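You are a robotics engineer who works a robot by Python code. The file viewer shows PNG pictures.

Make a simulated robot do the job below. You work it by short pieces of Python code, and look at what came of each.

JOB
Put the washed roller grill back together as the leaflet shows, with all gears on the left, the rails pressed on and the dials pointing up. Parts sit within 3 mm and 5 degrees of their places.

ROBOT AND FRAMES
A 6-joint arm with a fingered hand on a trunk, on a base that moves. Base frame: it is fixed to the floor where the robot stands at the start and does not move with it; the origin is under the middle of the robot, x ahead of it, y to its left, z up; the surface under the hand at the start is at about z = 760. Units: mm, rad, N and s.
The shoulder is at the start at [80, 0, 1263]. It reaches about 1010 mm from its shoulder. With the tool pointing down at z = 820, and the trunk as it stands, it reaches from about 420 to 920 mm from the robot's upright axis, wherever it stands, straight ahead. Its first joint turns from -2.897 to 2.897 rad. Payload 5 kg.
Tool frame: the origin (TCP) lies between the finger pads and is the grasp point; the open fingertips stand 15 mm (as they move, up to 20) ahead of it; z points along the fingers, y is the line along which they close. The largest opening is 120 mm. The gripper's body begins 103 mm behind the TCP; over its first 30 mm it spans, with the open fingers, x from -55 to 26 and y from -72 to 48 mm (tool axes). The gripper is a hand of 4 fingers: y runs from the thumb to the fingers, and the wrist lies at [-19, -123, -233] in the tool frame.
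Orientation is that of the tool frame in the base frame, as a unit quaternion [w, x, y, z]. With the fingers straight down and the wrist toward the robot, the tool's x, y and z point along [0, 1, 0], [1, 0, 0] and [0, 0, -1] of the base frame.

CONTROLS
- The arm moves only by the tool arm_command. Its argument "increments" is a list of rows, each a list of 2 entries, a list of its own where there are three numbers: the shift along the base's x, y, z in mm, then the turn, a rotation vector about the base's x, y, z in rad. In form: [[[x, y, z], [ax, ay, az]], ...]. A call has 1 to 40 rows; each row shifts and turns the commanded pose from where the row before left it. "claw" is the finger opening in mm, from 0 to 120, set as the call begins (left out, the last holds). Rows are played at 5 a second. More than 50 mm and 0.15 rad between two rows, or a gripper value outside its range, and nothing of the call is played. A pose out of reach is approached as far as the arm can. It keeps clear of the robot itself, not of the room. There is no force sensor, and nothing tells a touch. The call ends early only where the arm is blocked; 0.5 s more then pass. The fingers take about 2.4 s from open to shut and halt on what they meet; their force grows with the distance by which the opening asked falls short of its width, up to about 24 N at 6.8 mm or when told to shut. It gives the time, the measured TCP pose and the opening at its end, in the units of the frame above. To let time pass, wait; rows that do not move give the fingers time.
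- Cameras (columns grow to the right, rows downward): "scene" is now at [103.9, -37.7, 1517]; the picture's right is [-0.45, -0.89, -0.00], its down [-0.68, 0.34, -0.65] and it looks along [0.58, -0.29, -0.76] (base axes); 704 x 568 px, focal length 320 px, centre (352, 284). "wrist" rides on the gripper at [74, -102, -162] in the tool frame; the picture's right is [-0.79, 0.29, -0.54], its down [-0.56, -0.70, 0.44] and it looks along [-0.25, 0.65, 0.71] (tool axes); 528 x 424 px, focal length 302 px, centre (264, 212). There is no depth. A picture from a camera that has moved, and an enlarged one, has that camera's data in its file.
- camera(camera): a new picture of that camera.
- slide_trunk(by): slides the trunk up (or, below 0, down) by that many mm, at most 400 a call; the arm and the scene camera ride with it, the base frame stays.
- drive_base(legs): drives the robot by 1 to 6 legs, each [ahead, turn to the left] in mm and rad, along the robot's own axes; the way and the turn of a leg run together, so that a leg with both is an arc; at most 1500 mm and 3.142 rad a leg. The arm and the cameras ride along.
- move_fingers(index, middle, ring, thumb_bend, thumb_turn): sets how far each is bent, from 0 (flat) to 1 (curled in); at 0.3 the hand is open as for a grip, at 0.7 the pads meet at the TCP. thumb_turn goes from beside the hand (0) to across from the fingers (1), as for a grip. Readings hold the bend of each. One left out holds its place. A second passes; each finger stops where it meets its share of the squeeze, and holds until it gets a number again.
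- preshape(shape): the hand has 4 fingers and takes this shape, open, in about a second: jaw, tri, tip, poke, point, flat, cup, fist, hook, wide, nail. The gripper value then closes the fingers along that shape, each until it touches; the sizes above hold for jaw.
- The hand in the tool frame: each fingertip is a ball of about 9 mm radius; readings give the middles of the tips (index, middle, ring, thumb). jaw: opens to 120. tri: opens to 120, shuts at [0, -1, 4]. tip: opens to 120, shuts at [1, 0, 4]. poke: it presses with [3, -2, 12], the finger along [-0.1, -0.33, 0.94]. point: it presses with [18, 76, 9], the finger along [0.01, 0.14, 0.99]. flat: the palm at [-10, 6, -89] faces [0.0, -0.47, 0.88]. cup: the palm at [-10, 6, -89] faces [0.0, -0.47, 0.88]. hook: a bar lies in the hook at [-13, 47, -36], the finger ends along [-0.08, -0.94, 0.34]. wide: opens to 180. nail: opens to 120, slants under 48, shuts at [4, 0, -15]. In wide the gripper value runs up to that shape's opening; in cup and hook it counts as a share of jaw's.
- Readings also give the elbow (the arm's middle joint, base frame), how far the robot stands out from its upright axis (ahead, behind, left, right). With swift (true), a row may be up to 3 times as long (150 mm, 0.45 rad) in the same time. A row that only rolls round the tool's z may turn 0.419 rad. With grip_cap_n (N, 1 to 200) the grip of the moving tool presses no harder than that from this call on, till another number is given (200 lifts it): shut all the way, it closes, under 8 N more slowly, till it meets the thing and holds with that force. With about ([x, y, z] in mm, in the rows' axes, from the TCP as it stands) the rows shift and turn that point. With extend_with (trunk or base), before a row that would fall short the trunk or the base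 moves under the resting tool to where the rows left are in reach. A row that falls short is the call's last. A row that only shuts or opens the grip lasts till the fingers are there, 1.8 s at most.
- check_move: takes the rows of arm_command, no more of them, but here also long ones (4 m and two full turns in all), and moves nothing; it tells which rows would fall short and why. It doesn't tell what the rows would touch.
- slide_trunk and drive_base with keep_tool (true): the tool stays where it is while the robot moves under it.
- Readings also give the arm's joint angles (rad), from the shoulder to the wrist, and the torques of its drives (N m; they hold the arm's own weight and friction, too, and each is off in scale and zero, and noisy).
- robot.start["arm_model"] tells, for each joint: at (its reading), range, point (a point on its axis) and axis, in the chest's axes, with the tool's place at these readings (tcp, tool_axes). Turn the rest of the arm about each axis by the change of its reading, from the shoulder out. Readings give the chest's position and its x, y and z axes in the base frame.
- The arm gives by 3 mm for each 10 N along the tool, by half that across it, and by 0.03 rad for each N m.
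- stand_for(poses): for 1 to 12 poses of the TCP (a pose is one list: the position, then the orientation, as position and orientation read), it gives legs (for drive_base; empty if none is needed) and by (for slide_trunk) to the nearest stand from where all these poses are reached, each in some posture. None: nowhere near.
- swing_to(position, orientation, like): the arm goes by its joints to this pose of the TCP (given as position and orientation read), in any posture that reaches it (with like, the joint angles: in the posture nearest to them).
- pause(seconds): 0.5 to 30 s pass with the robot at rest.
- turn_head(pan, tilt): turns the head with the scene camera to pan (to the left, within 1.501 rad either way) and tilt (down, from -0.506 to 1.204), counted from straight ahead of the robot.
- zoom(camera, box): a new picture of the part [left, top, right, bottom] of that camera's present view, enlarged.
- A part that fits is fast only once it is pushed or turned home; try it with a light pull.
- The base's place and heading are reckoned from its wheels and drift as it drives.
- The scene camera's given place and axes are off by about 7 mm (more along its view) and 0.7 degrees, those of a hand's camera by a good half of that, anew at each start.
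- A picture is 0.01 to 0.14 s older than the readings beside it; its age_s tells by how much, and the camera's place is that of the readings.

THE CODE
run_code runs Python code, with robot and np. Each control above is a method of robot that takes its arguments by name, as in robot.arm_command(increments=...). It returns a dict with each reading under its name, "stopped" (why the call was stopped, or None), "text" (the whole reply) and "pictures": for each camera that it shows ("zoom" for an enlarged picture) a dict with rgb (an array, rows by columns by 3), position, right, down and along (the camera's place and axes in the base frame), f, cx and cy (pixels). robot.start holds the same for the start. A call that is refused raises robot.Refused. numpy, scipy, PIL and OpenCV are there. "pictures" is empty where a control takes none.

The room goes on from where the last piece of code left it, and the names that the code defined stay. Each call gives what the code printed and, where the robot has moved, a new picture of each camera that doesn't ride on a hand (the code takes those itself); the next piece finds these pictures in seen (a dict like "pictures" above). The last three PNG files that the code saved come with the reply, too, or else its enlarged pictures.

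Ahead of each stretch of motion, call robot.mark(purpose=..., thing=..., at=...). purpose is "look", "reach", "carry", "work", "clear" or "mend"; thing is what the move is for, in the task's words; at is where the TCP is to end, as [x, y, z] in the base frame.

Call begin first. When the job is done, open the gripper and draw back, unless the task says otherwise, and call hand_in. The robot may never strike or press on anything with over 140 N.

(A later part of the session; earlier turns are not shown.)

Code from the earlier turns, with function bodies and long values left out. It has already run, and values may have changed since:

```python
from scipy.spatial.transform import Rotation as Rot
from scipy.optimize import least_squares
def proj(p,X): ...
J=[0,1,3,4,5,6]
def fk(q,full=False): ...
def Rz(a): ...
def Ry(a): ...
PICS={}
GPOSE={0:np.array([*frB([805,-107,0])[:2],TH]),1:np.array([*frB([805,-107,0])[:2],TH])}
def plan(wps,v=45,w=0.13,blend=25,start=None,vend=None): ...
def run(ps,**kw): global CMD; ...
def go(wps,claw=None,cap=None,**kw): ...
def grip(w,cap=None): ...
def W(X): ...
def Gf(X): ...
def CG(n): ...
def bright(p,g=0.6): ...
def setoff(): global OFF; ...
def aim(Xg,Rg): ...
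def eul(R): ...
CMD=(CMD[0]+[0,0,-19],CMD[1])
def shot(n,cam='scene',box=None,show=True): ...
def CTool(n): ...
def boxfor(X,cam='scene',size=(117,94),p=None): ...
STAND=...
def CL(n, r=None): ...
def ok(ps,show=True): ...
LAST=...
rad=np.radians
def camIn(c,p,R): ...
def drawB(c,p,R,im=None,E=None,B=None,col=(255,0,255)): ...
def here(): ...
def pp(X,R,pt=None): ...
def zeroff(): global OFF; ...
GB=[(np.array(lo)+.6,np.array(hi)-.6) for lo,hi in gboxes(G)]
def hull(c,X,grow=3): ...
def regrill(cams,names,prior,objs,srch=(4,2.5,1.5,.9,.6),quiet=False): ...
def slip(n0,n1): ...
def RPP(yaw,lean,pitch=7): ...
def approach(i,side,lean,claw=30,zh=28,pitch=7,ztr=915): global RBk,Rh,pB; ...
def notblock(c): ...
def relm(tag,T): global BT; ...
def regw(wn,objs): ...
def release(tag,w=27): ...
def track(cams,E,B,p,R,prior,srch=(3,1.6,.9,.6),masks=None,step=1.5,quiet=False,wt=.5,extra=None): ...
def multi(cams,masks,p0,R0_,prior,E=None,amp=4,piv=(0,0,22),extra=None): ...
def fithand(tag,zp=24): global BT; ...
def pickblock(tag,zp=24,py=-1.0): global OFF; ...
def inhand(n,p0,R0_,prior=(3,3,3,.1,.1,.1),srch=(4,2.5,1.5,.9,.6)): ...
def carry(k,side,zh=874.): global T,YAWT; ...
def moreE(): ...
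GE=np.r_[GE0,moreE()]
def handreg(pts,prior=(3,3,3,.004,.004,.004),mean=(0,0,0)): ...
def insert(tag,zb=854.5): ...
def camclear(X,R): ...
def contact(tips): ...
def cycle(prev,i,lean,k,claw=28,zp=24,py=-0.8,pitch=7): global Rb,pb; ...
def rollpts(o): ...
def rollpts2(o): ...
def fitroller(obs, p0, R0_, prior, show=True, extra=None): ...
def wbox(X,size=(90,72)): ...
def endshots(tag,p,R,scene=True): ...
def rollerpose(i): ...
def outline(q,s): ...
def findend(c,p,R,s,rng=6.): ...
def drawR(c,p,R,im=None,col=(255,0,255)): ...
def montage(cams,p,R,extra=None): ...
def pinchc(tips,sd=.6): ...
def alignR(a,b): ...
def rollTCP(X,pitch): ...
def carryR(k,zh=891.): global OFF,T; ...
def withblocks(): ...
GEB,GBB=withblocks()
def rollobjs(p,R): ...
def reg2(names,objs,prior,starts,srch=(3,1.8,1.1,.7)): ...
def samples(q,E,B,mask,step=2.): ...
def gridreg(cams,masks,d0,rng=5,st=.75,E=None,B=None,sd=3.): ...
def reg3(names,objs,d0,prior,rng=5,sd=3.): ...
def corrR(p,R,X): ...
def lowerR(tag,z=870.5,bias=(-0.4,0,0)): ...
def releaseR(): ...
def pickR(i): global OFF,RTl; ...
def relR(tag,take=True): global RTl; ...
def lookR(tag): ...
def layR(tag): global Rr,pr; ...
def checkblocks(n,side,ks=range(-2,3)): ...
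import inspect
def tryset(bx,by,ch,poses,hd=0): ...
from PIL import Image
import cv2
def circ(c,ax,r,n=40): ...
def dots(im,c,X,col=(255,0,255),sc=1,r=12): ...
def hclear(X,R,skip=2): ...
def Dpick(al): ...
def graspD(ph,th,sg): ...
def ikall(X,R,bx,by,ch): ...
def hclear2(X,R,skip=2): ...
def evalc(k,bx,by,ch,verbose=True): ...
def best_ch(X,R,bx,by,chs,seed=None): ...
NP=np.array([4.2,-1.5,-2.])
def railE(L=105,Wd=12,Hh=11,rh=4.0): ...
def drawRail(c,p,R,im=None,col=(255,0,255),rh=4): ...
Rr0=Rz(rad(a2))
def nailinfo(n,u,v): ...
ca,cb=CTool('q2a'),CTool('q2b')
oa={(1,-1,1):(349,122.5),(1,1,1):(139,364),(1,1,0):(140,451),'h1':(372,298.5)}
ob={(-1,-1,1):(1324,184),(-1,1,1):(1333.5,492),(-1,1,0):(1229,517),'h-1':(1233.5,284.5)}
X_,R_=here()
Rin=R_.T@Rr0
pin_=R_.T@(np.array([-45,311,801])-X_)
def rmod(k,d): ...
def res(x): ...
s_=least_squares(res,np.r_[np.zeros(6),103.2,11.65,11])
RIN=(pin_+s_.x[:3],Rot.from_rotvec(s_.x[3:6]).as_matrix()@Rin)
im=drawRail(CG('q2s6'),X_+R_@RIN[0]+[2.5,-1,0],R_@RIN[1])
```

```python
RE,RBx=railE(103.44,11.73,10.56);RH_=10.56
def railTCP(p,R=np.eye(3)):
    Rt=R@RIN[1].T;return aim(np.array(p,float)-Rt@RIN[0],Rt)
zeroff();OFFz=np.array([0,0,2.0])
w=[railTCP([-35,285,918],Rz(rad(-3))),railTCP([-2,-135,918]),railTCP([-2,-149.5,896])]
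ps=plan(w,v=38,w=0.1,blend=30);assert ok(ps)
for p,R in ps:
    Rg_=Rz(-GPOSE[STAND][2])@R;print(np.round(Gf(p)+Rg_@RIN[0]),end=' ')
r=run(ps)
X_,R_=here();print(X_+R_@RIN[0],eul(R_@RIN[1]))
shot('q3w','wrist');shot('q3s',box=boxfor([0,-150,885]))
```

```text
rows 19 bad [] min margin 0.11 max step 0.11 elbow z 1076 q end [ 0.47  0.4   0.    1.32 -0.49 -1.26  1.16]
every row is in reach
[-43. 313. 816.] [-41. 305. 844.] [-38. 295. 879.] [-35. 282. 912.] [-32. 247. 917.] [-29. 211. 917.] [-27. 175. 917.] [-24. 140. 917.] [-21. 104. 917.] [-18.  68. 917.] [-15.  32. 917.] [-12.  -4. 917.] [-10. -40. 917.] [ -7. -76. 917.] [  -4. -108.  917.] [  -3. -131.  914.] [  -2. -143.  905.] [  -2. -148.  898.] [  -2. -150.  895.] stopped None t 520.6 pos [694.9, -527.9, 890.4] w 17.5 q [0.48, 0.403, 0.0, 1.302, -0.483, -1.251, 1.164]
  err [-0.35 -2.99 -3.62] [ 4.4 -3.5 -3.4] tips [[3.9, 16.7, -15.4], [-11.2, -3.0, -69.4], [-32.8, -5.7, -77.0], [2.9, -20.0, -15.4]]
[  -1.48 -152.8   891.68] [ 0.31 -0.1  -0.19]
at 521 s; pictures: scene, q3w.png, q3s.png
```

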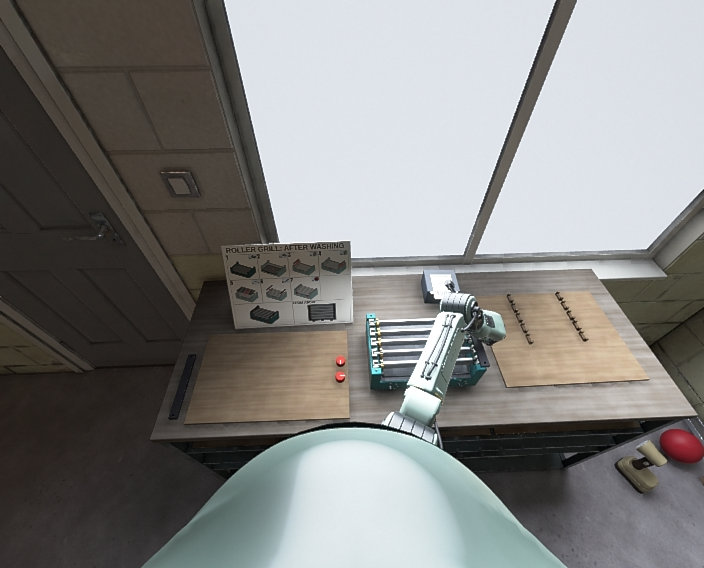

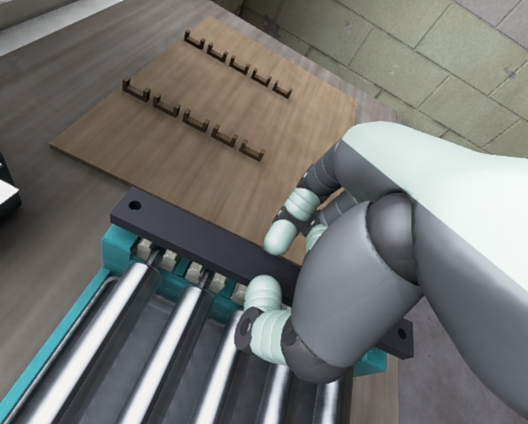

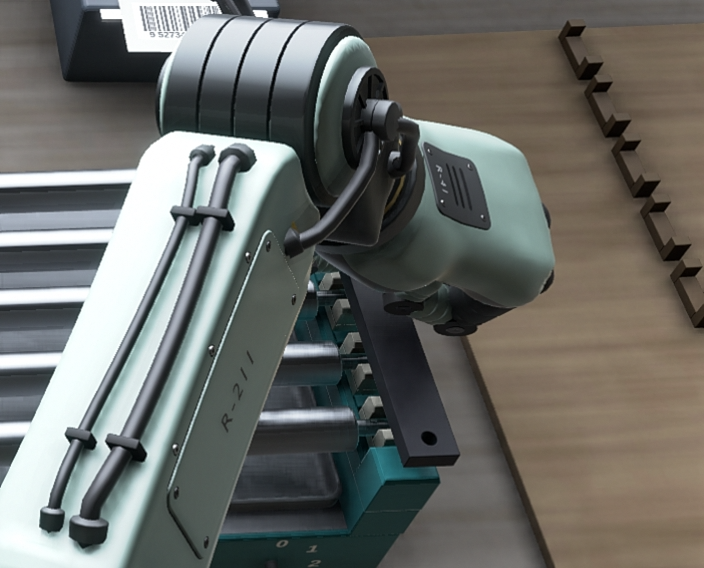

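```python
def railbox(p,R,g=1): return np.array([[x*(103.44+g),y*(11.73+g),z] for x in(1,-1) for y in(1,-1) for z in(-g,10.56+g)])@R.T+p
def railnow():
    X_,R_=here();return X_+R_@RIN[0],R_@RIN[1]
def railview(tag,yw,d0=(-2,1,0.3),boxes=([85,183,195,271],[335,305,445,393]),sbox=None):
    global cw_,cs_
    shot(tag+'a','wrist',box=boxes[0],show=False);shot(tag+'b','wrist',box=boxes[1],show=False);shot(tag+'f','wrist',show=False);shot(tag+'s',box=sbox or boxfor([-20,yw,885]),show=False)
    p,R=railnow()
    cw_,dw=reg3([tag+'a',tag+'b'],[railbox(p-d0,R)],d0,(3,3,3,.005,.005,.005),rng=4)
    pr=dw[1].T@(p-dw[0]);Rr=dw[1].T@R
    print('holes-pins',[np.round(pr+Rr@[s*94.77,0,0]-[s*94.77,yw,879.3],2) for s in(1,-1)],np.round(eul(Rr),2))
    ims=[]
    for c in cw_:
        B=GBB+[(pr+[-103.4,-11.7,0],pr+[103.4,11.7,10.6])]
        im=drawB(c,np.zeros(3),np.eye(3),None,GEB,B,(255,200,0));ims.append(drawRail(c,pr,Rr,im,rh=3.75))
    Image.fromarray(np.hstack(ims)).resize((1584,636),Image.BICUBIC).save('ov.png')
    return pr,Rr
pr,Rr=railview('q3',-150.33)
```

```text
reg [-0.8  3.   3. ] 0.7 108 -> [-1.2  3.   3.4] [-0.03  0.04  0.1 ]
holes-pins [array([-0.55, -5.97,  9.14]), array([-0.54, -4.98,  8.69])] [ 0.34 -0.14 -0.3 ]
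at 521 s; pictures: ov.png
```

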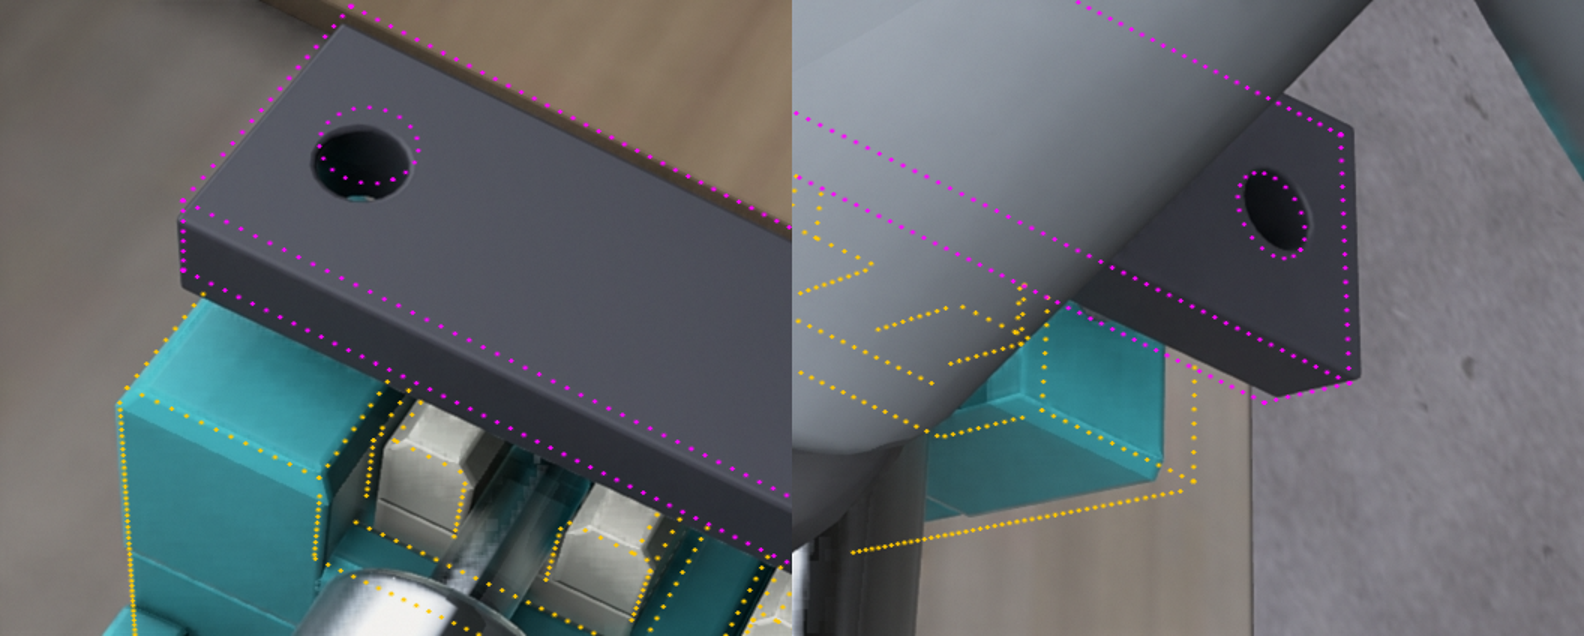

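```python
for lo,hi in GB: print(np.round(lo,1),np.round(hi,1))
print(len(GE),len(GEB));print(np.round(GE[(GE[:,:,1].max(1)<-130)&(GE[:,:,0].min(1)>70)],1).tolist())
Image.fromarray(np.hstack([PICS['q3a']['rgb'],PICS['q3b']['rgb']])).resize((1584,636),Image.BICUBIC).save('ov.png')
```

```text
[-94.2 137.6 769.6] [ 94.2 163.7 863.1]
[ 86.5 137.6 769.6] [103.3 163.7 878.7]
[ 91.4 146.9 879.9] [ 98.2 153.7 887.5]
[-103.3  137.6  769.6] [-86.5 163.7 878.7]
[-98.2 146.9 879.9] [-91.4 153.7 887.5]
[ -94.2 -163.7  769.6] [  94.2 -137.6  863.1]
[  86.5 -163.7  769.6] [ 103.3 -137.6  878.7]
[  91.4 -153.7  879.9] [  98.2 -146.9  887.5]
[-103.3 -163.7  769.6] [ -86.5 -137.6  878.7]
[ -98.2 -153.7  879.9] [ -91.4 -146.9  887.5]
74 214
[[[86.4, -163.8, 879.3], [103.4, -163.8, 879.3]], [[86.4, -137.5, 879.3], [103.4, -137.5, 879.3]], [[86.4, -163.8, 879.3], [86.4, -137.5, 879.3]], [[103.4, -163.8, 879.3], [103.4, -137.5, 879.3]], [[103.8, -137.0, 823.0], [103.8, -137.0, 877.0]], [[86.0, -137.0, 865.0], [86.0, -137.0, 877.0]], [[103.8, -164.3, 823.0], [103.8, -164.3, 877.0]], [[86.0, -164.3, 865.0], [86.0, -164.3, 877.0]]]
at 521 s; pictures: ov.png
```

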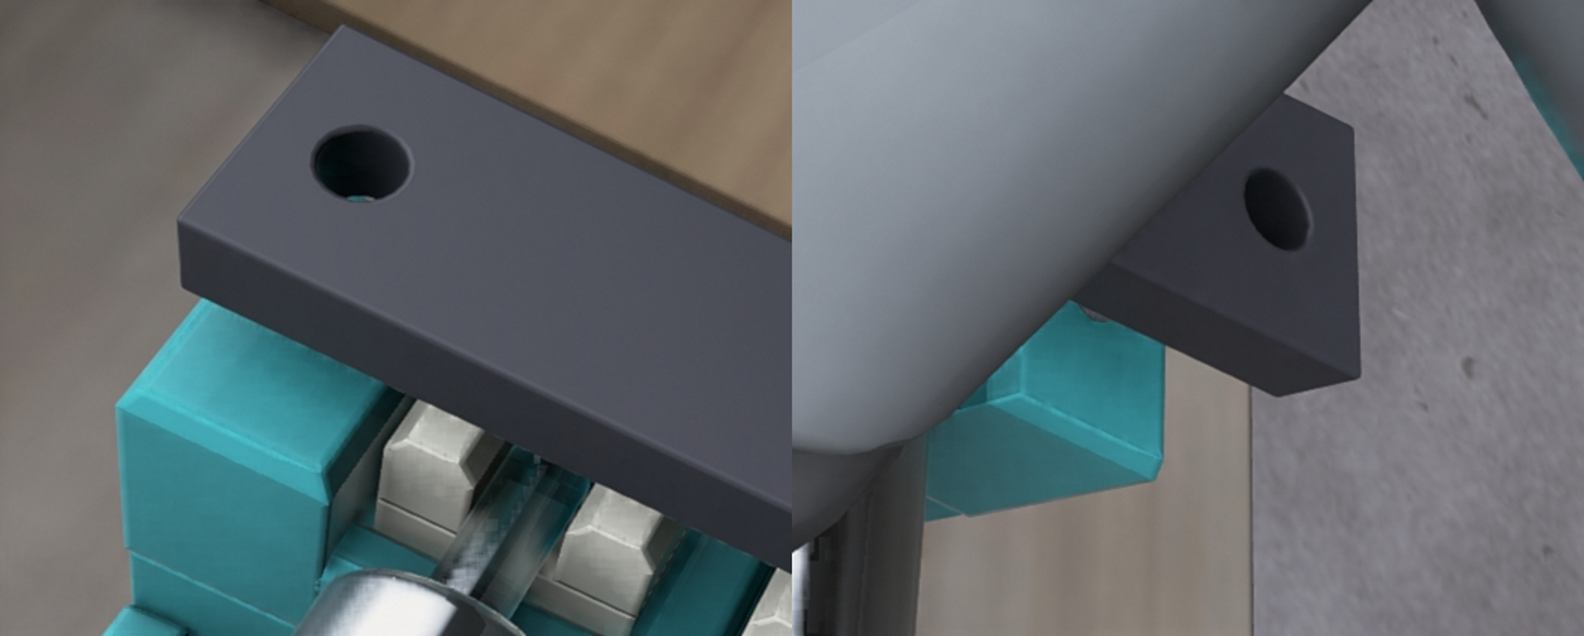

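```python
def fitpts(obs,p0,R0_,prior,sg=.7):
    def res(x,rep=False):
        R=Rot.from_rotvec(x[3:]).as_matrix()@R0_;o=[]
        for c,X,uv in obs: o.append((proj(c,R@np.array(X,float)+p0+x[:3])-uv)/sg)
        if rep: print('   res',np.round(np.array(o)*sg,1).tolist())
        return np.r_[np.ravel(o),x/prior]
    s=least_squares(res,np.zeros(6),x_scale=[1,1,1,.01,.01,.01]);res(s.x,True);print('   sd',np.round(np.sqrt(np.diag(np.linalg.inv(s.jac.T@s.jac)))*[1,1,1,57,57,57],2))
    return p0+s.x[:3],Rot.from_rotvec(s.x[3:]).as_matrix()@R0_
def ob2(tag,lst):
    ca,cb=CL(tag+'a'),CL(tag+'b');return [((ca if u<792 else cb),X,np.array([(u%792+.5)/1.5,(v+.5)/1.5])) for X,u,v in lst]
L_,W_,H_=103.44,11.73,10.56
rl=[((L_,-W_,H_),342,24),((L_,W_,H_),177,217),((L_,W_,0),181.5,287),((94.77,0,H_),361.5,163),((-L_,-W_,H_),1353.5,127.5),((-L_,W_,H_),1361,377),((-L_,W_,0),1279,397),((-94.77,0,H_),1278,208.5)]
p,R=railnow();pR,RR_=fitpts(ob2('q3',rl),p,R,np.array([5,5,5,.02,.03,.03]))
c0=np.array([0,-150.33,879.3])
gl=[((103.4,-137.5,879.3),131,392),((86.4,-137.5,879.3),322,467),((-86.4,-137.5,879.3),1025,394),((-103.4,-137.5,879.3),1162,459),((103.8,-137,863.7),126,548),((-103.8,-137,863.7),968,515)]
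pG,RG_2=fitpts(ob2('q3',[(np.array(X)-c0,u,v) for X,u,v in gl]),c0,np.eye(3),np.array([5,5,5,.006,.006,.006]),1.2)
print('rail',pR,eul(RR_),'grill',pG-c0,eul(RG_2))
pr=RG_2.T@(pR-pG);Rr=RG_2.T@RR_;print([np.round(pr+Rr@[s*94.77,0,0]-[s*94.77,0,0],2) for s in(1,-1)],eul(Rr))
# scene check
cs,dd=regrill([CG('q3s')],['q3s'],(1.5,1.5,1.5,.003,.003,.003),[railbox(pr+c0,Rr,3)],srch=(2,1.2,.8));print(dd[0])
im=drawB(cs[0],np.zeros(3),np.eye(3),None,GEB,GBB,(255,200,0));im=drawRail(cs[0],pr+c0,Rr,im,rh=3.75)
Image.fromarray(cv2.resize(im[330:568,280:560],None,fx=4,fy=4,interpolation=cv2.INTER_CUBIC)).save('ov.png')
```

```text
res [[1.0, -0.1], [-0.2, 0.3], [-0.4, -0.4], [-0.3, 0.3], [-0.0, -0.6], [0.6, -0.1], [-0.6, 0.3], [-0.1, 0.2]]
   sd [0.15 0.1  0.16 0.26 0.2  0.11]
   res [[2.2, 10.5], [3.2, 20.3], [-21.1, 3.6], [-18.2, 4.2], [-6.5, -32.3], [42.6, -8.1]]
   sd [0.15 0.12 0.26 0.29 0.22 0.11]
rail [  -1.12 -152.86  891.22] [ 0.04  1.47 -0.29] grill [-1.68  1.92 -3.01] [ 4.47 -2.16  1.12]
[array([ 0.82, -6.08,  9.4 ]), array([ 1.26, -0.49, 21.01])] [-4.49  3.51 -1.69]
  track [ -0.6   0.4 861. ] [-0.  0.  0.] n [100] med [0.27] sd [0.5 0.5 1.2 0.2 0.1 0.1]
[-1.02 -0.12  0.98]
at 521 s; pictures: ov.png
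```

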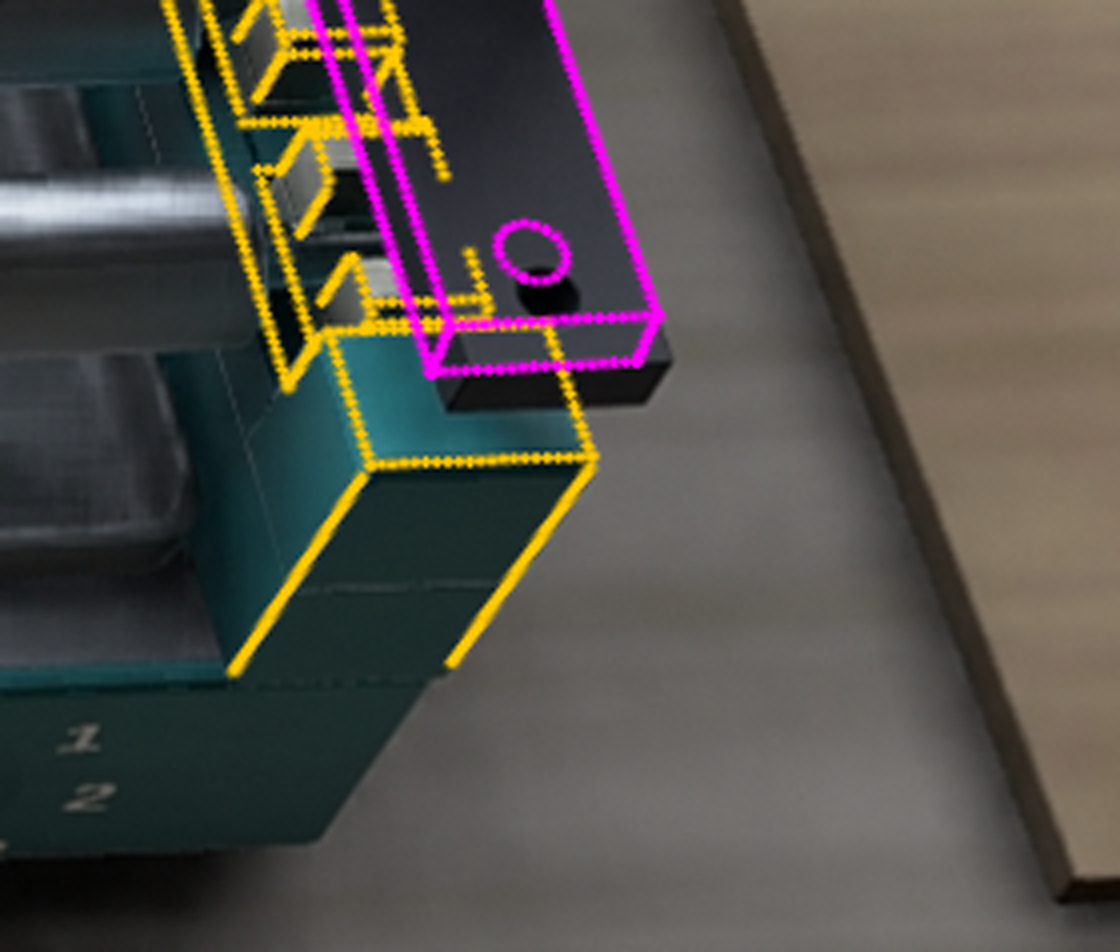

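```python
pG,RG_2=fitpts(ob2('q3',[(np.array(X)-c0,u,v) for X,u,v in gl[:4]]),c0,np.eye(3),np.array([5,5,5,.006,.006,.006]),1.2)
print('rail',pR,eul(RR_),'grill',pG-c0,eul(RG_2))
pr=RG_2.T@(pR-pG);Rr=RG_2.T@RR_;print([np.round(pr+Rr@[s*94.77,0,0]-[s*94.77,0,0],2) for s in(1,-1)],eul(Rr))
im=drawB(cs[0],np.zeros(3),np.eye(3),None,GEB,GBB+[(pr+c0+[-103.4,-11.7,0],pr+c0+[103.4,11.7,10.6])],(255,200,0));im=drawRail(cs[0],pr+c0,Rr,im,rh=3.75)
ims=[]
for n in('q3a','q3b'):
    c=camIn(CL(n),pG-RG_2@c0,RG_2);i2=drawB(c,np.zeros(3),np.eye(3),None,GEB,GBB+[(pr+c0+[-103.4,-11.7,0],pr+c0+[103.4,11.7,10.6])],(255,200,0))
    for s in(1,-1): dots(i2,c,circ([s*94.77,-150.33,879.3],np.array([0,0,1.]),3,20),(0,255,0))
    ims.append(drawRail(c,pr+c0,Rr,i2,rh=3.75))
ims.append(cv2.resize(im[380:521,330:506],(528,424),interpolation=cv2.INTER_CUBIC))
Image.fromarray(np.hstack(ims)).save('ov.png')
```

```text
res [[0.6, -4.2], [-0.3, 4.8], [-4.0, -1.7], [3.7, 1.2]]
   sd [0.17 0.13 0.29 0.34 0.27 0.12]
rail [  -1.12 -152.86  891.22] [ 0.04  1.47 -0.29] grill [-0.47  1.37  0.83] [ 0.   -0.21  0.32]
[array([-0.67, -4.91,  8.31]), array([-0.58, -2.88, 13.87])] [ 0.04  1.68 -0.61]
at 521 s; pictures: ov.png
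```

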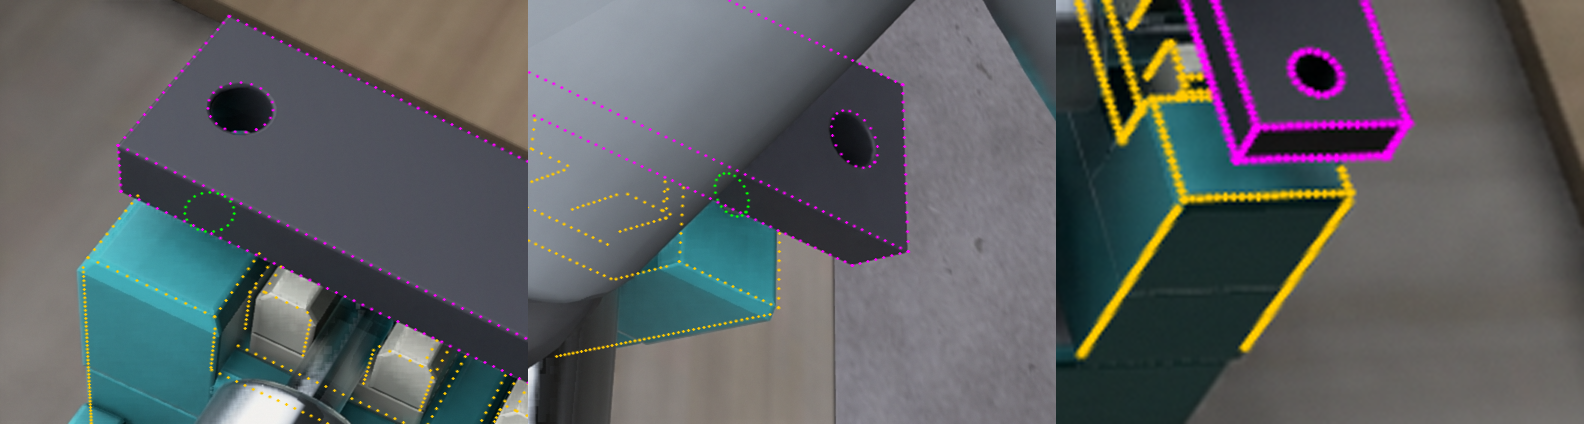

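```python
gl2=[(('o',1,'t'),140,383),(('i',1,'t'),322,467),(('i',-1,'t'),1025,394),(('o',-1,'t'),1162,459),(('o',1,'c'),117,405),(('i',1,'c'),328,503),(('i',-1,'c'),1002,403),(('o',-1,'c'),1156,479),(('o',1,'s'),126,548),(('o',-1,'s'),968,515)]
ob=ob2('q3',gl2)
def pm(k,d):
    z1,z2,ch,xo,xi=d
    if k[2]=='t': return np.array([k[1]*((xo-ch) if k[0]=='o' else (xi+ch)),-137-ch,879.3])
    return np.array([k[1]*(xo if k[0]=='o' else xi),-137,z1 if k[2]=='c' else z2])
def res(x):
    R=Rot.from_rotvec(x[3:6]).as_matrix();o=[(proj(c,R@(pm(k,x[6:])-c0)+c0+x[:3])-uv)/(3 if k==('o',1,'t') else 1.) for c,k,uv in ob]
    return np.r_[np.ravel(o),x[3:6]/.006,(x[9]+x[10]-2*94.77)/.1,(x[9]-103.8)/.3]
s_=least_squares(res,np.r_[np.zeros(6),876,850,.5,103.8,86],x_scale=[1,1,1,.01,.01,.01,1,1,1,1,1]);print(np.round(s_.x,3),np.round(s_.fun,1))
pG=c0+s_.x[:3];RG_2=Rot.from_rotvec(s_.x[3:6]).as_matrix();PM=s_.x[6:].copy()
pr=RG_2.T@(pR-pG);Rr=RG_2.T@RR_;print([np.round(pr+Rr@[s*94.77,0,0]-[s*94.77,0,0],2) for s in(1,-1)],eul(Rr),eul(RG_2))
ims=[]
for n,b in(('q3a',(40,170,300,400)),('q3b',(60,170,320,400))):
    c=camIn(CL(n),pG-RG_2@c0,RG_2);i2=cv2.resize(c['rgb'],None,fx=3,fy=3,interpolation=cv2.INTER_CUBIC)
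    for s in(1,-1): dots(i2,c,circ([s*94.77,-150.33,879.3],np.array([0,0,1.]),3,30),(0,255,0),sc=3)
    dots(i2,c,[pm(k,PM) for k,_,_ in gl2],(255,0,0),sc=3,r=30)
    ims.append(i2[b[1]*3:b[3]*3,b[0]*3:b[2]*3])
Image.fromarray(np.hstack(ims)).save('ov.png')
```

```text
[ -0.9    2.12   1.25  -0.    -0.01   0.01 877.06 847.64   1.32 104.01  85.52] [ 0.8  0.8 -0.4  1.9  0.4 -0.9  0.8 -1.3  1.6 -0.5 -1.3 -1.6 -2.5  1.5  1.5  0.6 -0.2 -0.1 -0.1  0.1 -0.1 -1.8  1.3 -0.1  0.7]
[array([-0.22, -5.86,  7.23]), array([-0.08, -3.46, 14.09])] [ 0.08  2.07 -0.73] [-0.05 -0.6   0.44]
at 521 s; pictures: ov.png
```

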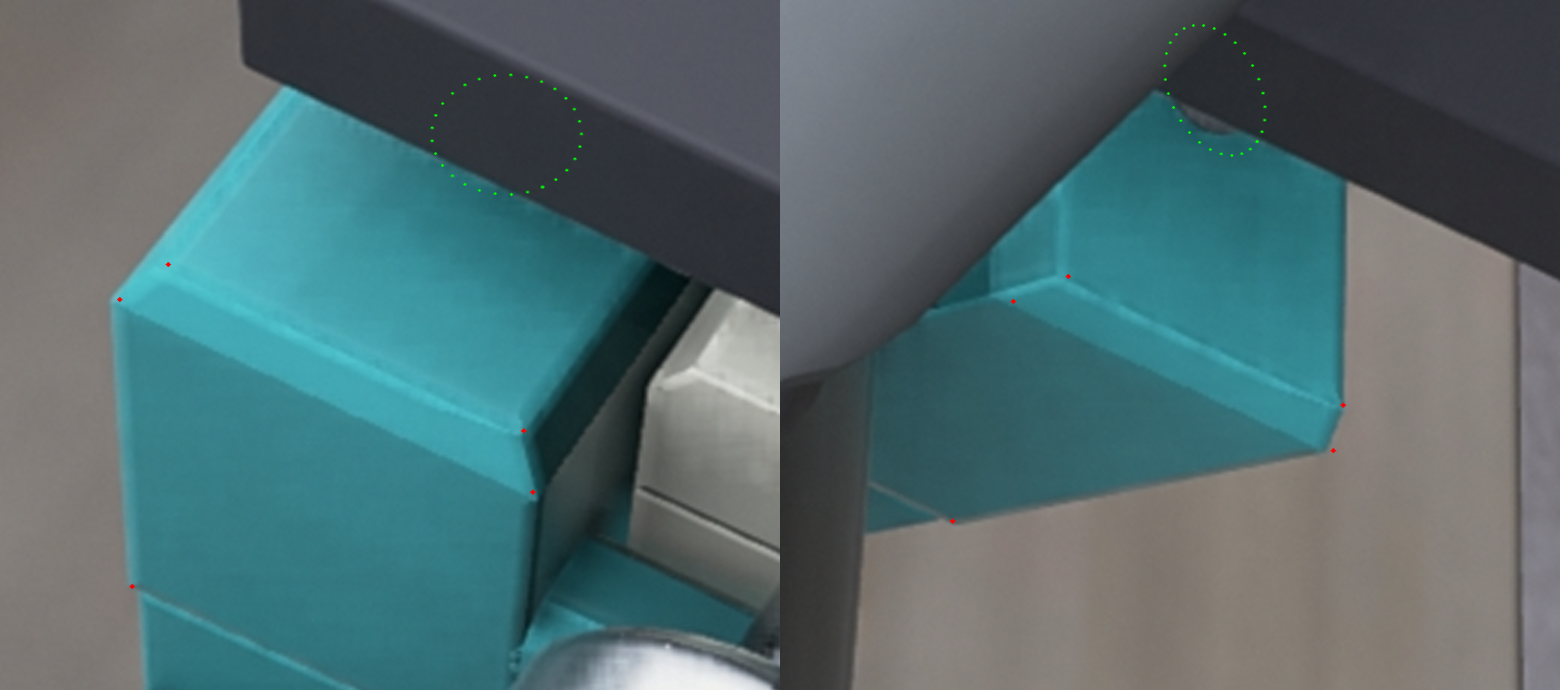

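```python
X_,R_=here();RIN=(R_.T@(pR-X_),R_.T@RR_)
YI=136.1
def postE(sy):
    z1,z2,ch,xo,xi=877.3,847.6,1.35,104.05,85.5;E=[];B=[]
    for s in(1,-1):
        for y,yt in((YI,YI+ch),(2*150.33-YI,2*150.33-YI-ch)):
            E+=[[[s*xi,sy*y,z1],[s*xo,sy*y,z1]],[[s*(xi+ch),sy*yt,879.3],[s*(xo-ch),sy*yt,879.3]],[[s*xo,sy*y,z1],[s*xo,sy*y,z2]],[[s*xi,sy*y,z1],[s*xi,sy*y,866]],[[s*xi,sy*y,z2],[s*xo,sy*y,z2]]]
        for x,z,m in((xo,z1,0),(xi,z1,0),(xo-ch,879.3,ch),(xi+ch,879.3,ch)): E.append([[s*x,sy*(YI+m),z],[s*x,sy*(2*150.33-YI-m),z]])
        B.append((np.array([min(s*xi,s*xo)+.2,min(sy*YI,sy*(300.66-YI))+.2,800]),np.array([max(s*xi,s*xo)-.2,max(sy*YI,sy*(300.66-YI))-.2,z1-.1])))
        B.append((np.array([min(s*xi,s*xo)+1.6,min(sy*YI,sy*(300.66-YI))+1.6,800]),np.array([max(s*xi,s*xo)-1.6,max(sy*YI,sy*(300.66-YI))-1.6,879.1])))
    return np.array(E,float),B
def corrRail(pr,Rr,pt,Rt=np.eye(3)):   # command that takes the rail from (pr,Rr) to (pt,Rt), all in G
    A=Rz(GPOSE[STAND][2]);dR=A@(Rt@Rr.T)@A.T;Rn=dR@CMD[1]
    return (CMD[0]+CMD[1]@RIN[0]+A@(np.array(pt,float)-pr)-Rn@RIN[0],Rn)
pr=np.array([-.4,-3.85,10.9]);Rr=Rz(rad(-.67))@Ry(rad(1.9))
r=go([corrRail(pr,Rr,[-.4,-3.5,11.6]),corrRail(pr,Rr,[0,0,11.3])],v=2,w=0.012,blend=.5)
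DG=(np.array([-.9,1.2,1.25]),RG_2.copy())
def handmask(c,n):
    g=c['rgb'].astype(int);return np.zeros(g.shape[:2],bool)
HPOLY=np.array([(343,372),(356,362),(375,349),(395,331),(420,308),(420,200),(300,200),(290,380),(330,386)],float)  # thumb mound in the full wrist picture
def wmask(n):
    ct=CTool(n);m=np.zeros(ct['rgb'].shape[:2],np.uint8);cv2.fillPoly(m,[np.round((HPOLY-[264,212])/302.*ct['f']+[ct['cx'],ct['cy']]).astype(np.int32)],1)
    return cv2.dilate(m,np.ones((15,15),np.uint8))>0
def railview(tag,sy,boxes=([85,183,195,271],[335,305,445,393]),srch=(2.5,1.5,.8,.5,.35),scene=True):
    global RIN,DG
    shot(tag+'a','wrist',box=boxes[0],show=False);shot(tag+'b','wrist',box=boxes[1],show=False)
    ns=[tag+'a',tag+'b'];cams=[CL(n) for n in ns];ms=[wmask(n) for n in ns];c0=np.array([0,sy*150.33,879.3])
    p,R=railnow();REv=RE[np.linalg.norm(RE[:,0]-RE[:,1],axis=1)>0]
    pR,RR_=track(cams,REv,[(RBx[0][0]+.1,RBx[0][1]-.1)],p,R,np.array([3,3,3,.02,.04,.02]),srch=srch,masks=ms,step=1.2)
    X_,R_=here();RIN=(R_.T@(pR-X_),R_.T@RR_)
    E,B=postE(sy);ms2=[m|hull(c,railbox(pR,RR_,.4)) for m,c in zip(ms,cams)]
    pG,RGg=track(cams,E-c0,[(lo-c0,hi-c0) for lo,hi in B],c0+DG[0],DG[1],np.array([2,2,2,.004,.004,.004]),srch=(1.2,.8,.5,.35),masks=ms2,step=1.2)
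    DG=(pG-c0,RGg);pr=RGg.T@(pR-pG);Rr=RGg.T@RR_
    print('holes-pins',[np.round(pr+Rr@[s*94.77,0,0]-[s*94.77,0,0],2) for s in(1,-1)],np.round(eul(Rr),2),'grill',np.round(DG[0],1))
    ims=[]
    for c in cams:
        c=camIn(c,pG-RGg@c0,RGg);i2=drawB(c,np.zeros(3),np.eye(3),None,E,B+[(pr+c0+[-103.4,-11.7,0],pr+c0+[103.4,11.7,10.6])],(255,200,0))
        for s in(1,-1): dots(i2,c,circ([s*94.77,sy*150.33,879.3],np.array([0,0,1.]),3,20),(0,255,0))
        ims.append(drawRail(c,pr+c0,Rr,i2,rh=3.75))
    out=cv2.resize(np.hstack(ims),(1584,636),interpolation=cv2.INTER_CUBIC);Image.fromarray(out).save('ov.png')
    if scene:
        shot(tag+'s',box=boxfor([0,sy*150,885]),show=False)
        cs,dd=regrill([CG(tag+'s')],[tag+'s'],(1.5,1.5,1.5,.003,.003,.003),[railbox(pr+c0,Rr,3)],srch=(2,1.2,.8),quiet=True);c=cs[0];ims=[]
        for s in(1,-1):
            i2=cv2.resize(c['rgb'],None,fx=4,fy=4,interpolation=cv2.INTER_CUBIC);u,v=proj(c,c0+[s*94.77,0,8])*4
            dots(i2,c,circ([s*94.77,0,10.56],np.array([0,0,1.]),3.75,20)@Rr.T+pr+c0,sc=4,r=20);dots(i2,c,railbox(pr+c0,Rr,0),sc=4,r=30);dots(i2,c,E.reshape(-1,3),(255,200,0),sc=4,r=24)
            u=int(np.clip(u,300,2816-300));v=int(np.clip(v,250,2272-250));ims.append(i2[v-250:v+250,u-300:u+300])
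        Image.fromarray(np.hstack(ims)).save('ov2.png')
    return pr,Rr
pr,Rr=railview('q4',-1)
```

```text
rows 7 bad [] min margin 0.75 max step 0.02 elbow z 1104 q end [ 0.48  0.37  0.    1.35 -0.47 -1.24  1.16]
stopped None t 522.5 pos [695.8, -525.2, 892.7] w 17.5 q [0.48, 0.379, 0.0, 1.34, -0.468, -1.232, 1.166]
  err [-1.19 -3.81 -1.88] [ 1.9 -2.4 -7.9] tips [[3.9, 16.7, -15.4], [-11.2, -3.0, -69.4], [-32.8, -5.7, -77.0], [2.9, -20.0, -15.4]]
  track [  -2.1 -149.6  894.3] [-1.  -1.6  0.7] n [129, 61] med [0.06, 0.04] sd [0.7 0.4 0.8 0.4 0.9 0.5]
  track [  -1.5 -149.9  881.5] [-0.2 -0.6  0.4] n [86, 61] med [0.08, 0.08] sd [0.2 0.1 0.2 0.2 0.2 0.1]
holes-pins [array([-0.45,  0.73, 14.41]), array([-0.43, -0.16, 11.2 ])] [-0.88 -0.97  0.27] grill [-1.5  0.4  2.2]
at 522 s; pictures: scene, ov.png, ov2.png
```

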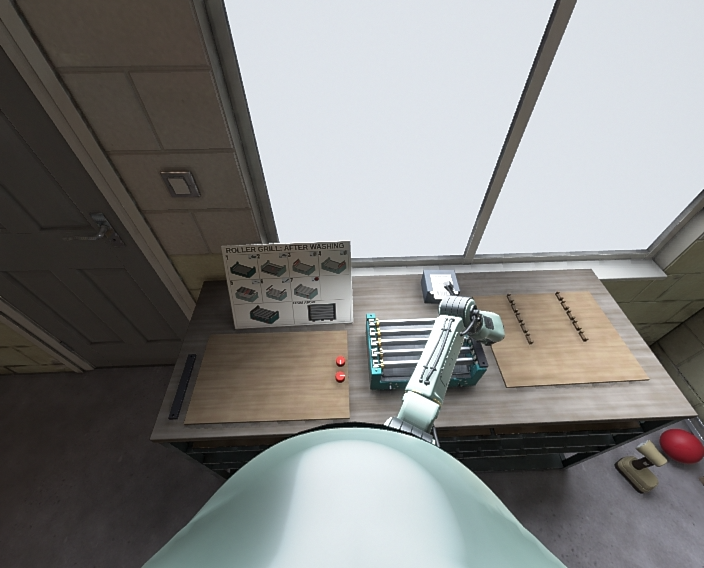

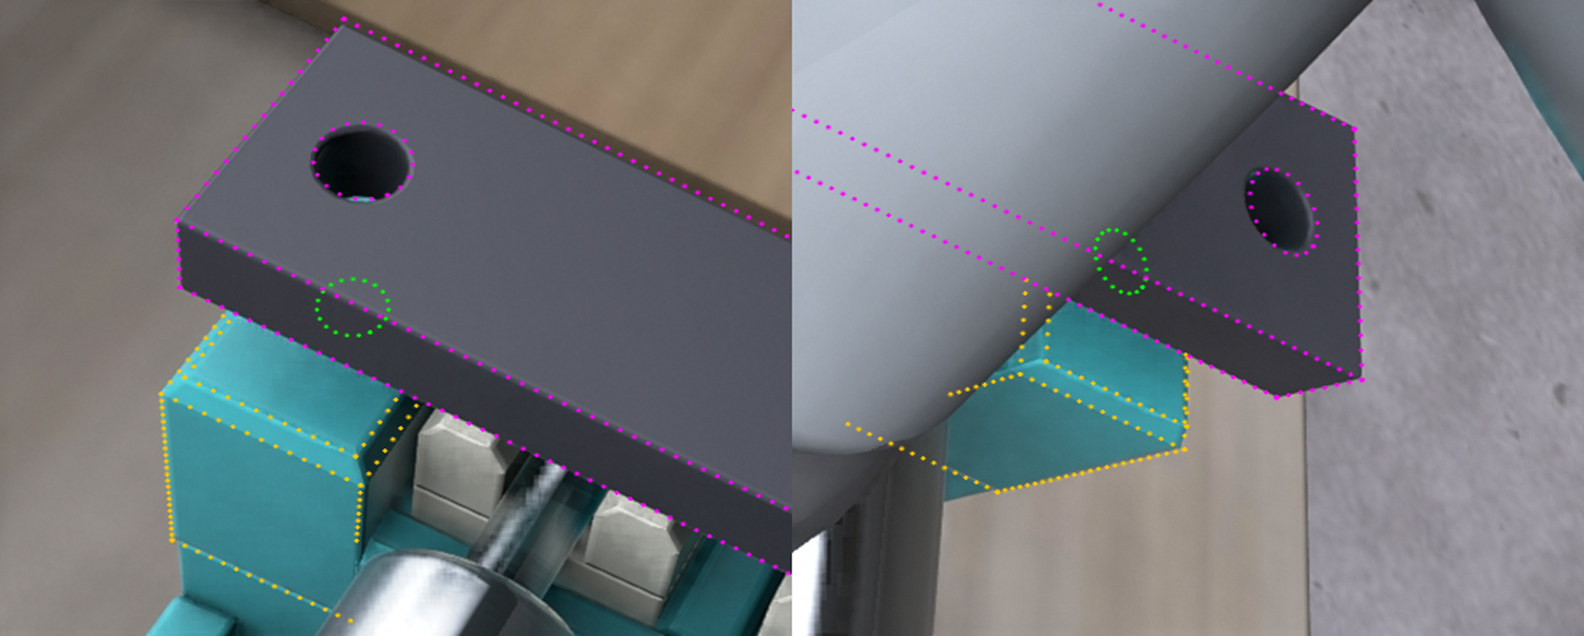

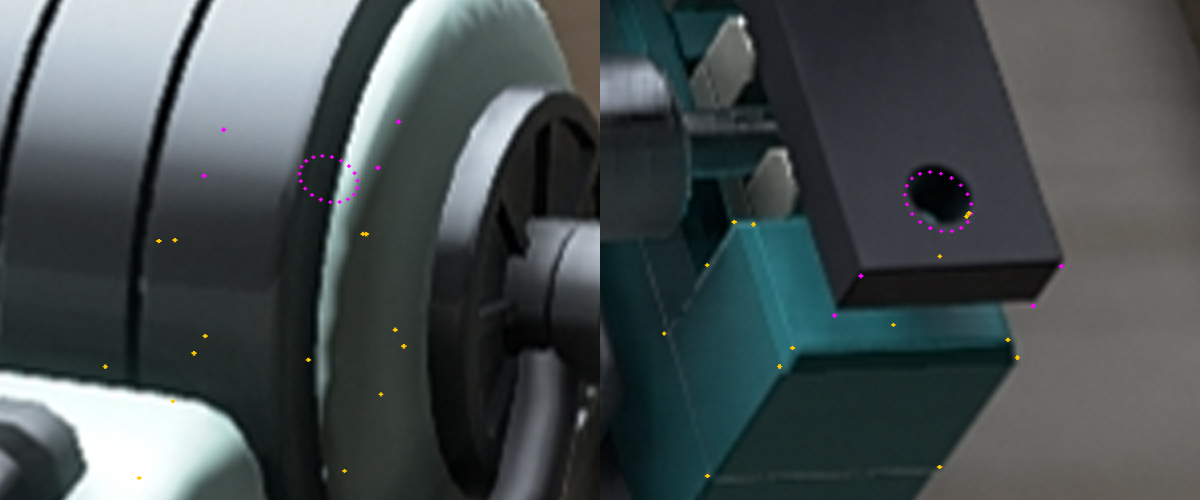

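```python
def railrel(tag,rl,sy):
    global RIN
    p,R=railnow();pR,RR_=fitpts(ob2(tag,rl),p,R,np.array([5,5,5,.02,.05,.03]));X_,R_=here();RIN=(R_.T@(pR-X_),R_.T@RR_)
    c0=np.array([0,sy*150.33,879.3]);pr=DG[1].T@(pR-c0-DG[0]);Rr=DG[1].T@RR_
    print('holes-pins',[np.round(pr+Rr@[s*94.77,0,0]-[s*94.77,0,0],2) for s in(1,-1)],np.round(eul(Rr),2));return pr,Rr
pr,Rr=railrel('q4',rl,-1)
def sceneov(tag,pr,Rr,sy):
    c0=np.array([0,sy*150.33,879.3]);E,B=postE(sy)
    cs,dd=regrill([CG(tag+'s')],[tag+'s'],(1.5,1.5,1.5,.003,.003,.003),[railbox(pr+c0,Rr,3)],srch=(2,1.2,.8),quiet=True);c=cs[0];ims=[]
    for s in(1,-1):
        i2=cv2.resize(c['rgb'],None,fx=4,fy=4,interpolation=cv2.INTER_CUBIC);u,v=proj(c,c0+[s*94.77,0,8])*4
        dots(i2,c,circ([s*94.77,0,10.56],np.array([0,0,1.]),3.75,20)@Rr.T+pr+c0,sc=4,r=20);dots(i2,c,railbox(pr+c0,Rr,0),sc=4,r=30);dots(i2,c,E.reshape(-1,3),(255,200,0),sc=4,r=24)
        u=int(np.clip(u,300,2816-300));v=int(np.clip(v,250,2272-250));ims.append(i2[v-250:v+250,u-300:u+300])
    Image.fromarray(np.hstack(ims)).save('ov2.png')
sceneov('q4',pr,Rr,-1)
```

```text
res [[1.0, -0.1], [-0.2, 0.4], [-0.3, -0.4], [-0.4, 0.3], [0.1, -0.6], [0.6, -0.0], [-0.6, 0.3], [-0.1, 0.2]]
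   sd [0.15 0.1  0.16 0.26 0.2  0.12]
holes-pins [array([ 0.38, -0.73, 11.48]), array([ 0.38,  0.36, 12.17])] [-0.05  0.21 -0.33]
at 522 s; pictures: ov2.png
```

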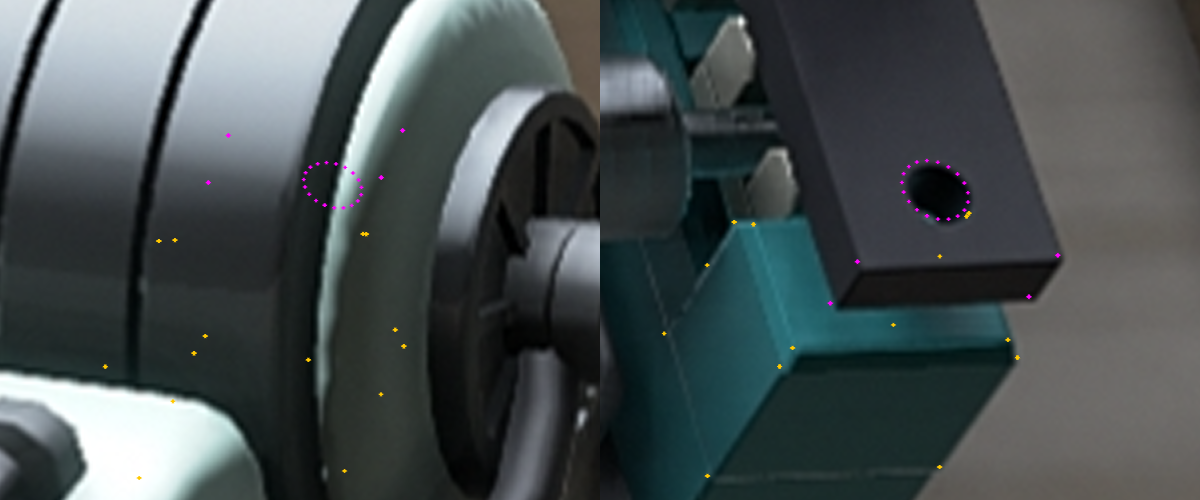

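```python
t0=np.array(LAST['joint torques'])
r=go([corrRail(pr,Rr,[0,0,9.5],Rz(rad(-.1))),corrRail(pr,Rr,[0,0,1.0],Rz(rad(-.1)))],v=2.2,w=0.012,blend=.5)
print(np.array(LAST['joint torques'])-t0)
def ends(tag,boxes=([85,183,195,271],[335,305,445,393])):
    shot(tag+'a','wrist',box=boxes[0],show=False);shot(tag+'b','wrist',box=boxes[1],show=False)
    Image.fromarray(cv2.resize(np.hstack([PICS[tag+'a']['rgb'],PICS[tag+'b']['rgb']]),(1584,636),interpolation=cv2.INTER_CUBIC)).save('ov.png')
ends('q5');shot('q5s',box=boxfor([-60,-150,885]))
```

```text
rows 8 bad [] min margin 0.77 max step 0.01 elbow z 1103 q end [ 0.48  0.37  0.    1.33 -0.47 -1.21  1.17]
stopped None t 524.3 pos [696.5, -524.2, 882.5] w 17.5 q [0.48, 0.375, 0.0, 1.312, -0.471, -1.204, 1.178]
  err [-0.21 -3.13 -1.27] [ 2.1  1.3 -9.9] tips [[3.9, 16.7, -15.4], [-11.2, -3.0, -69.4], [-32.8, -5.7, -77.0], [2.9, -20.0, -15.4]]
[ 1.59 -2.01  0.39 -1.33 -0.48 -1.1  -0.13]
at 524 s; pictures: scene, ov.png, q5s.png
```

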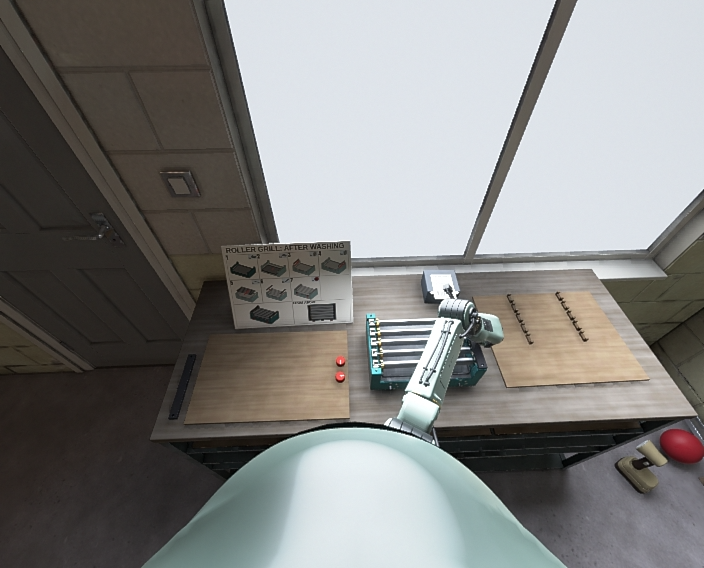

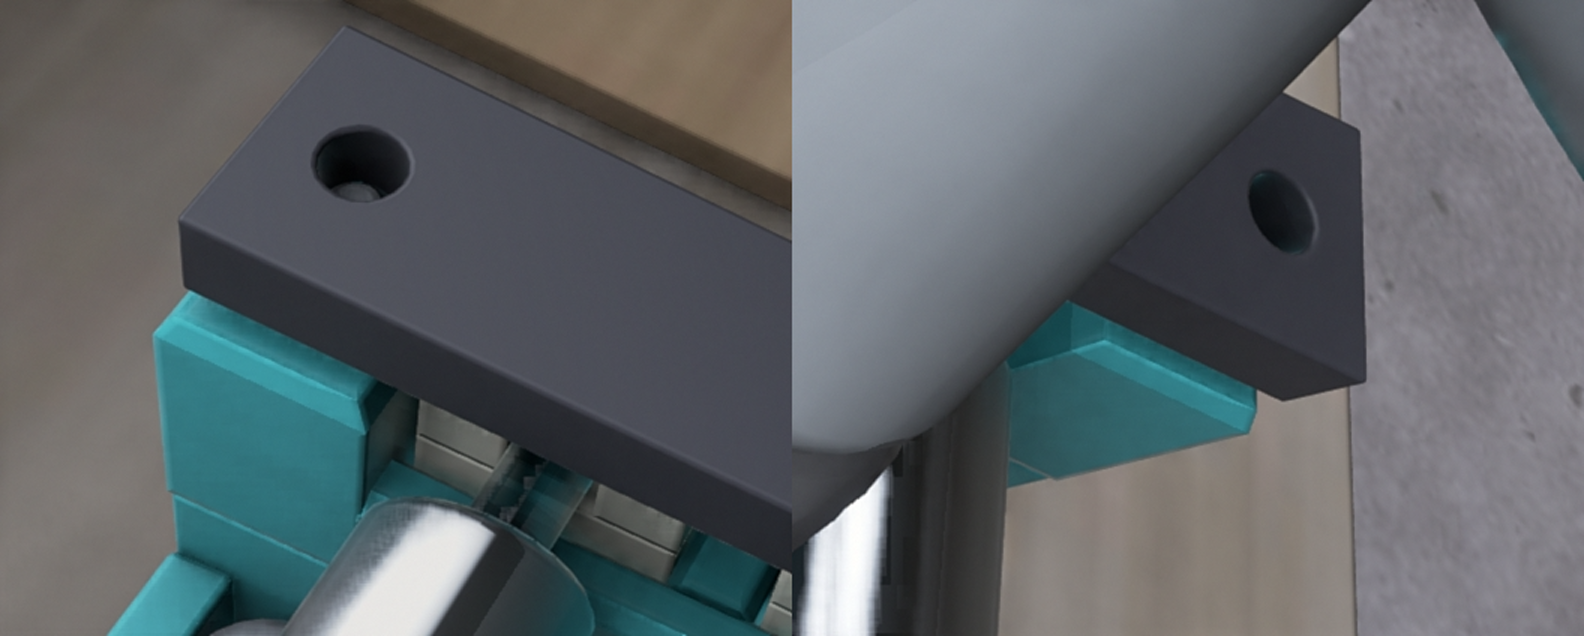

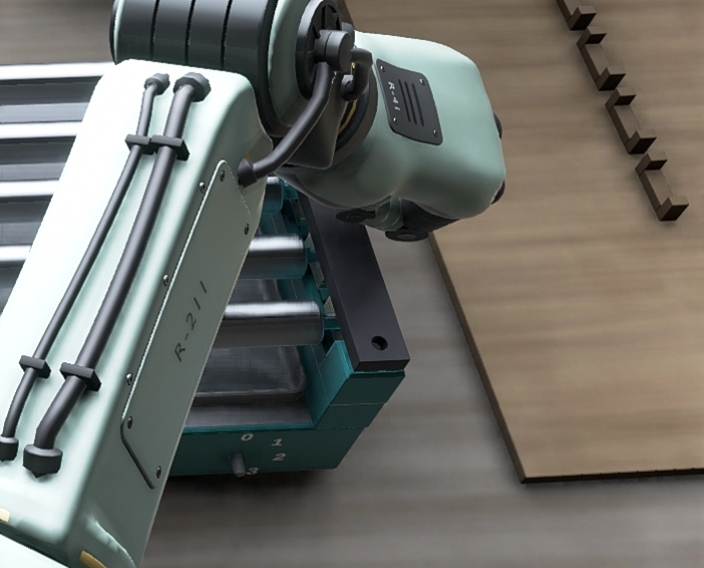

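```python
def force(t0,pt=np.zeros(3),l=None):
    l=LAST if l is None else l;q=np.array(l['joint angles']);p,R,pts,axs=fk(q,True);p=p+R@pt
    Jm=np.array([np.cross(axs[j],p-pts[j])/1000 for j in J]);dt=(np.array(l['joint torques'])-t0)[J];w=np.array([1,1,1.5,4,4,6.])
    F=-np.linalg.lstsq(Jm*w[:,None],dt*w,rcond=None)[0];return np.round(Rz(-GPOSE[STAND][2])@np.array(l['chest axes']).T@F,1)
print('earlier touch',force(np.array(PICS['q2w3']['last']['joint torques']),l=PICS['q2w2']['last']))
robot.mark(purpose='work',thing='rail',at=W([85,-150.3,888]).tolist())
r=grip(28)
setoff();X_,R_=here();Rpress=R_.copy();print(X_+R_@NP)
ends('q6')
DW=np.array([-1.5,.4,2.0])   # reading frame minus true, here
w=[(CMD[0]+[0,0,20],CMD[1])]
r=go(w,v=9,w=.02)
r=go([pp(np.array([85,-150.3,899])+DW,Rpress,NP)],claw=0,cap=24,v=25,w=.02)
X_,R_=here();print(X_+R_@NP);t0=np.array(LAST['joint torques'])
shot('q7w','wrist',box=[170,190,370,350])
```

```text
earlier touch [-2.3 -0.1 13.7]
stopped None t 525.8 pos [695.2, -524.8, 882.5] w 27.8 q [0.482, 0.375, 0.0, 1.312, -0.473, -1.204, 1.18]
  err [-1.51 -3.73 -1.27] [  2.4   1.3 -11.9] tips [[3.4, 23.3, -14.5], [-11.2, -4.0, -55.6], [-33.8, -7.5, -67.2], [2.5, -23.7, -16.1]]
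[   6.5  -149.72  885.39]
rows 5 bad [] min margin 0.75 max step 0.02 elbow z 1104 q end [ 0.48  0.37  0.    1.38 -0.46 -1.26  1.14]
stopped None t 527.1 pos [695.6, -521.5, 900.8] w 27.9 q [0.48, 0.374, 0.0, 1.37, -0.464, -1.257, 1.155]
  err [-1.11 -0.43 -2.97] [  2.4   1.3 -11.9] tips [[3.4, 23.3, -14.5], [-10.9, -4.3, -55.6], [-32.9, -8.5, -66.3], [2.5, -23.7, -16.1]]
rows 7 bad [] min margin 0.76 max step 0.08 elbow z 1108 q end [ 0.41  0.57  0.    1.05 -0.51 -1.16  1.27]
stopped None t 529.0 pos [766.1, -551.6, 896.8] w 0.1 q [0.417, 0.576, 0.0, 1.025, -0.517, -1.159, 1.285]
  err [-2.93 -4.09 -2.58] [  2.4   1.3 -11.9] tips [[5.3, 5.9, -14.2], [-10.9, -4.3, -55.6], [-32.9, -8.5, -66.3], [2.3, -8.9, -15.6]]
[  82.29 -150.73  899.69]
at 529 s; pictures: scene, ov.png, q7w.png
```

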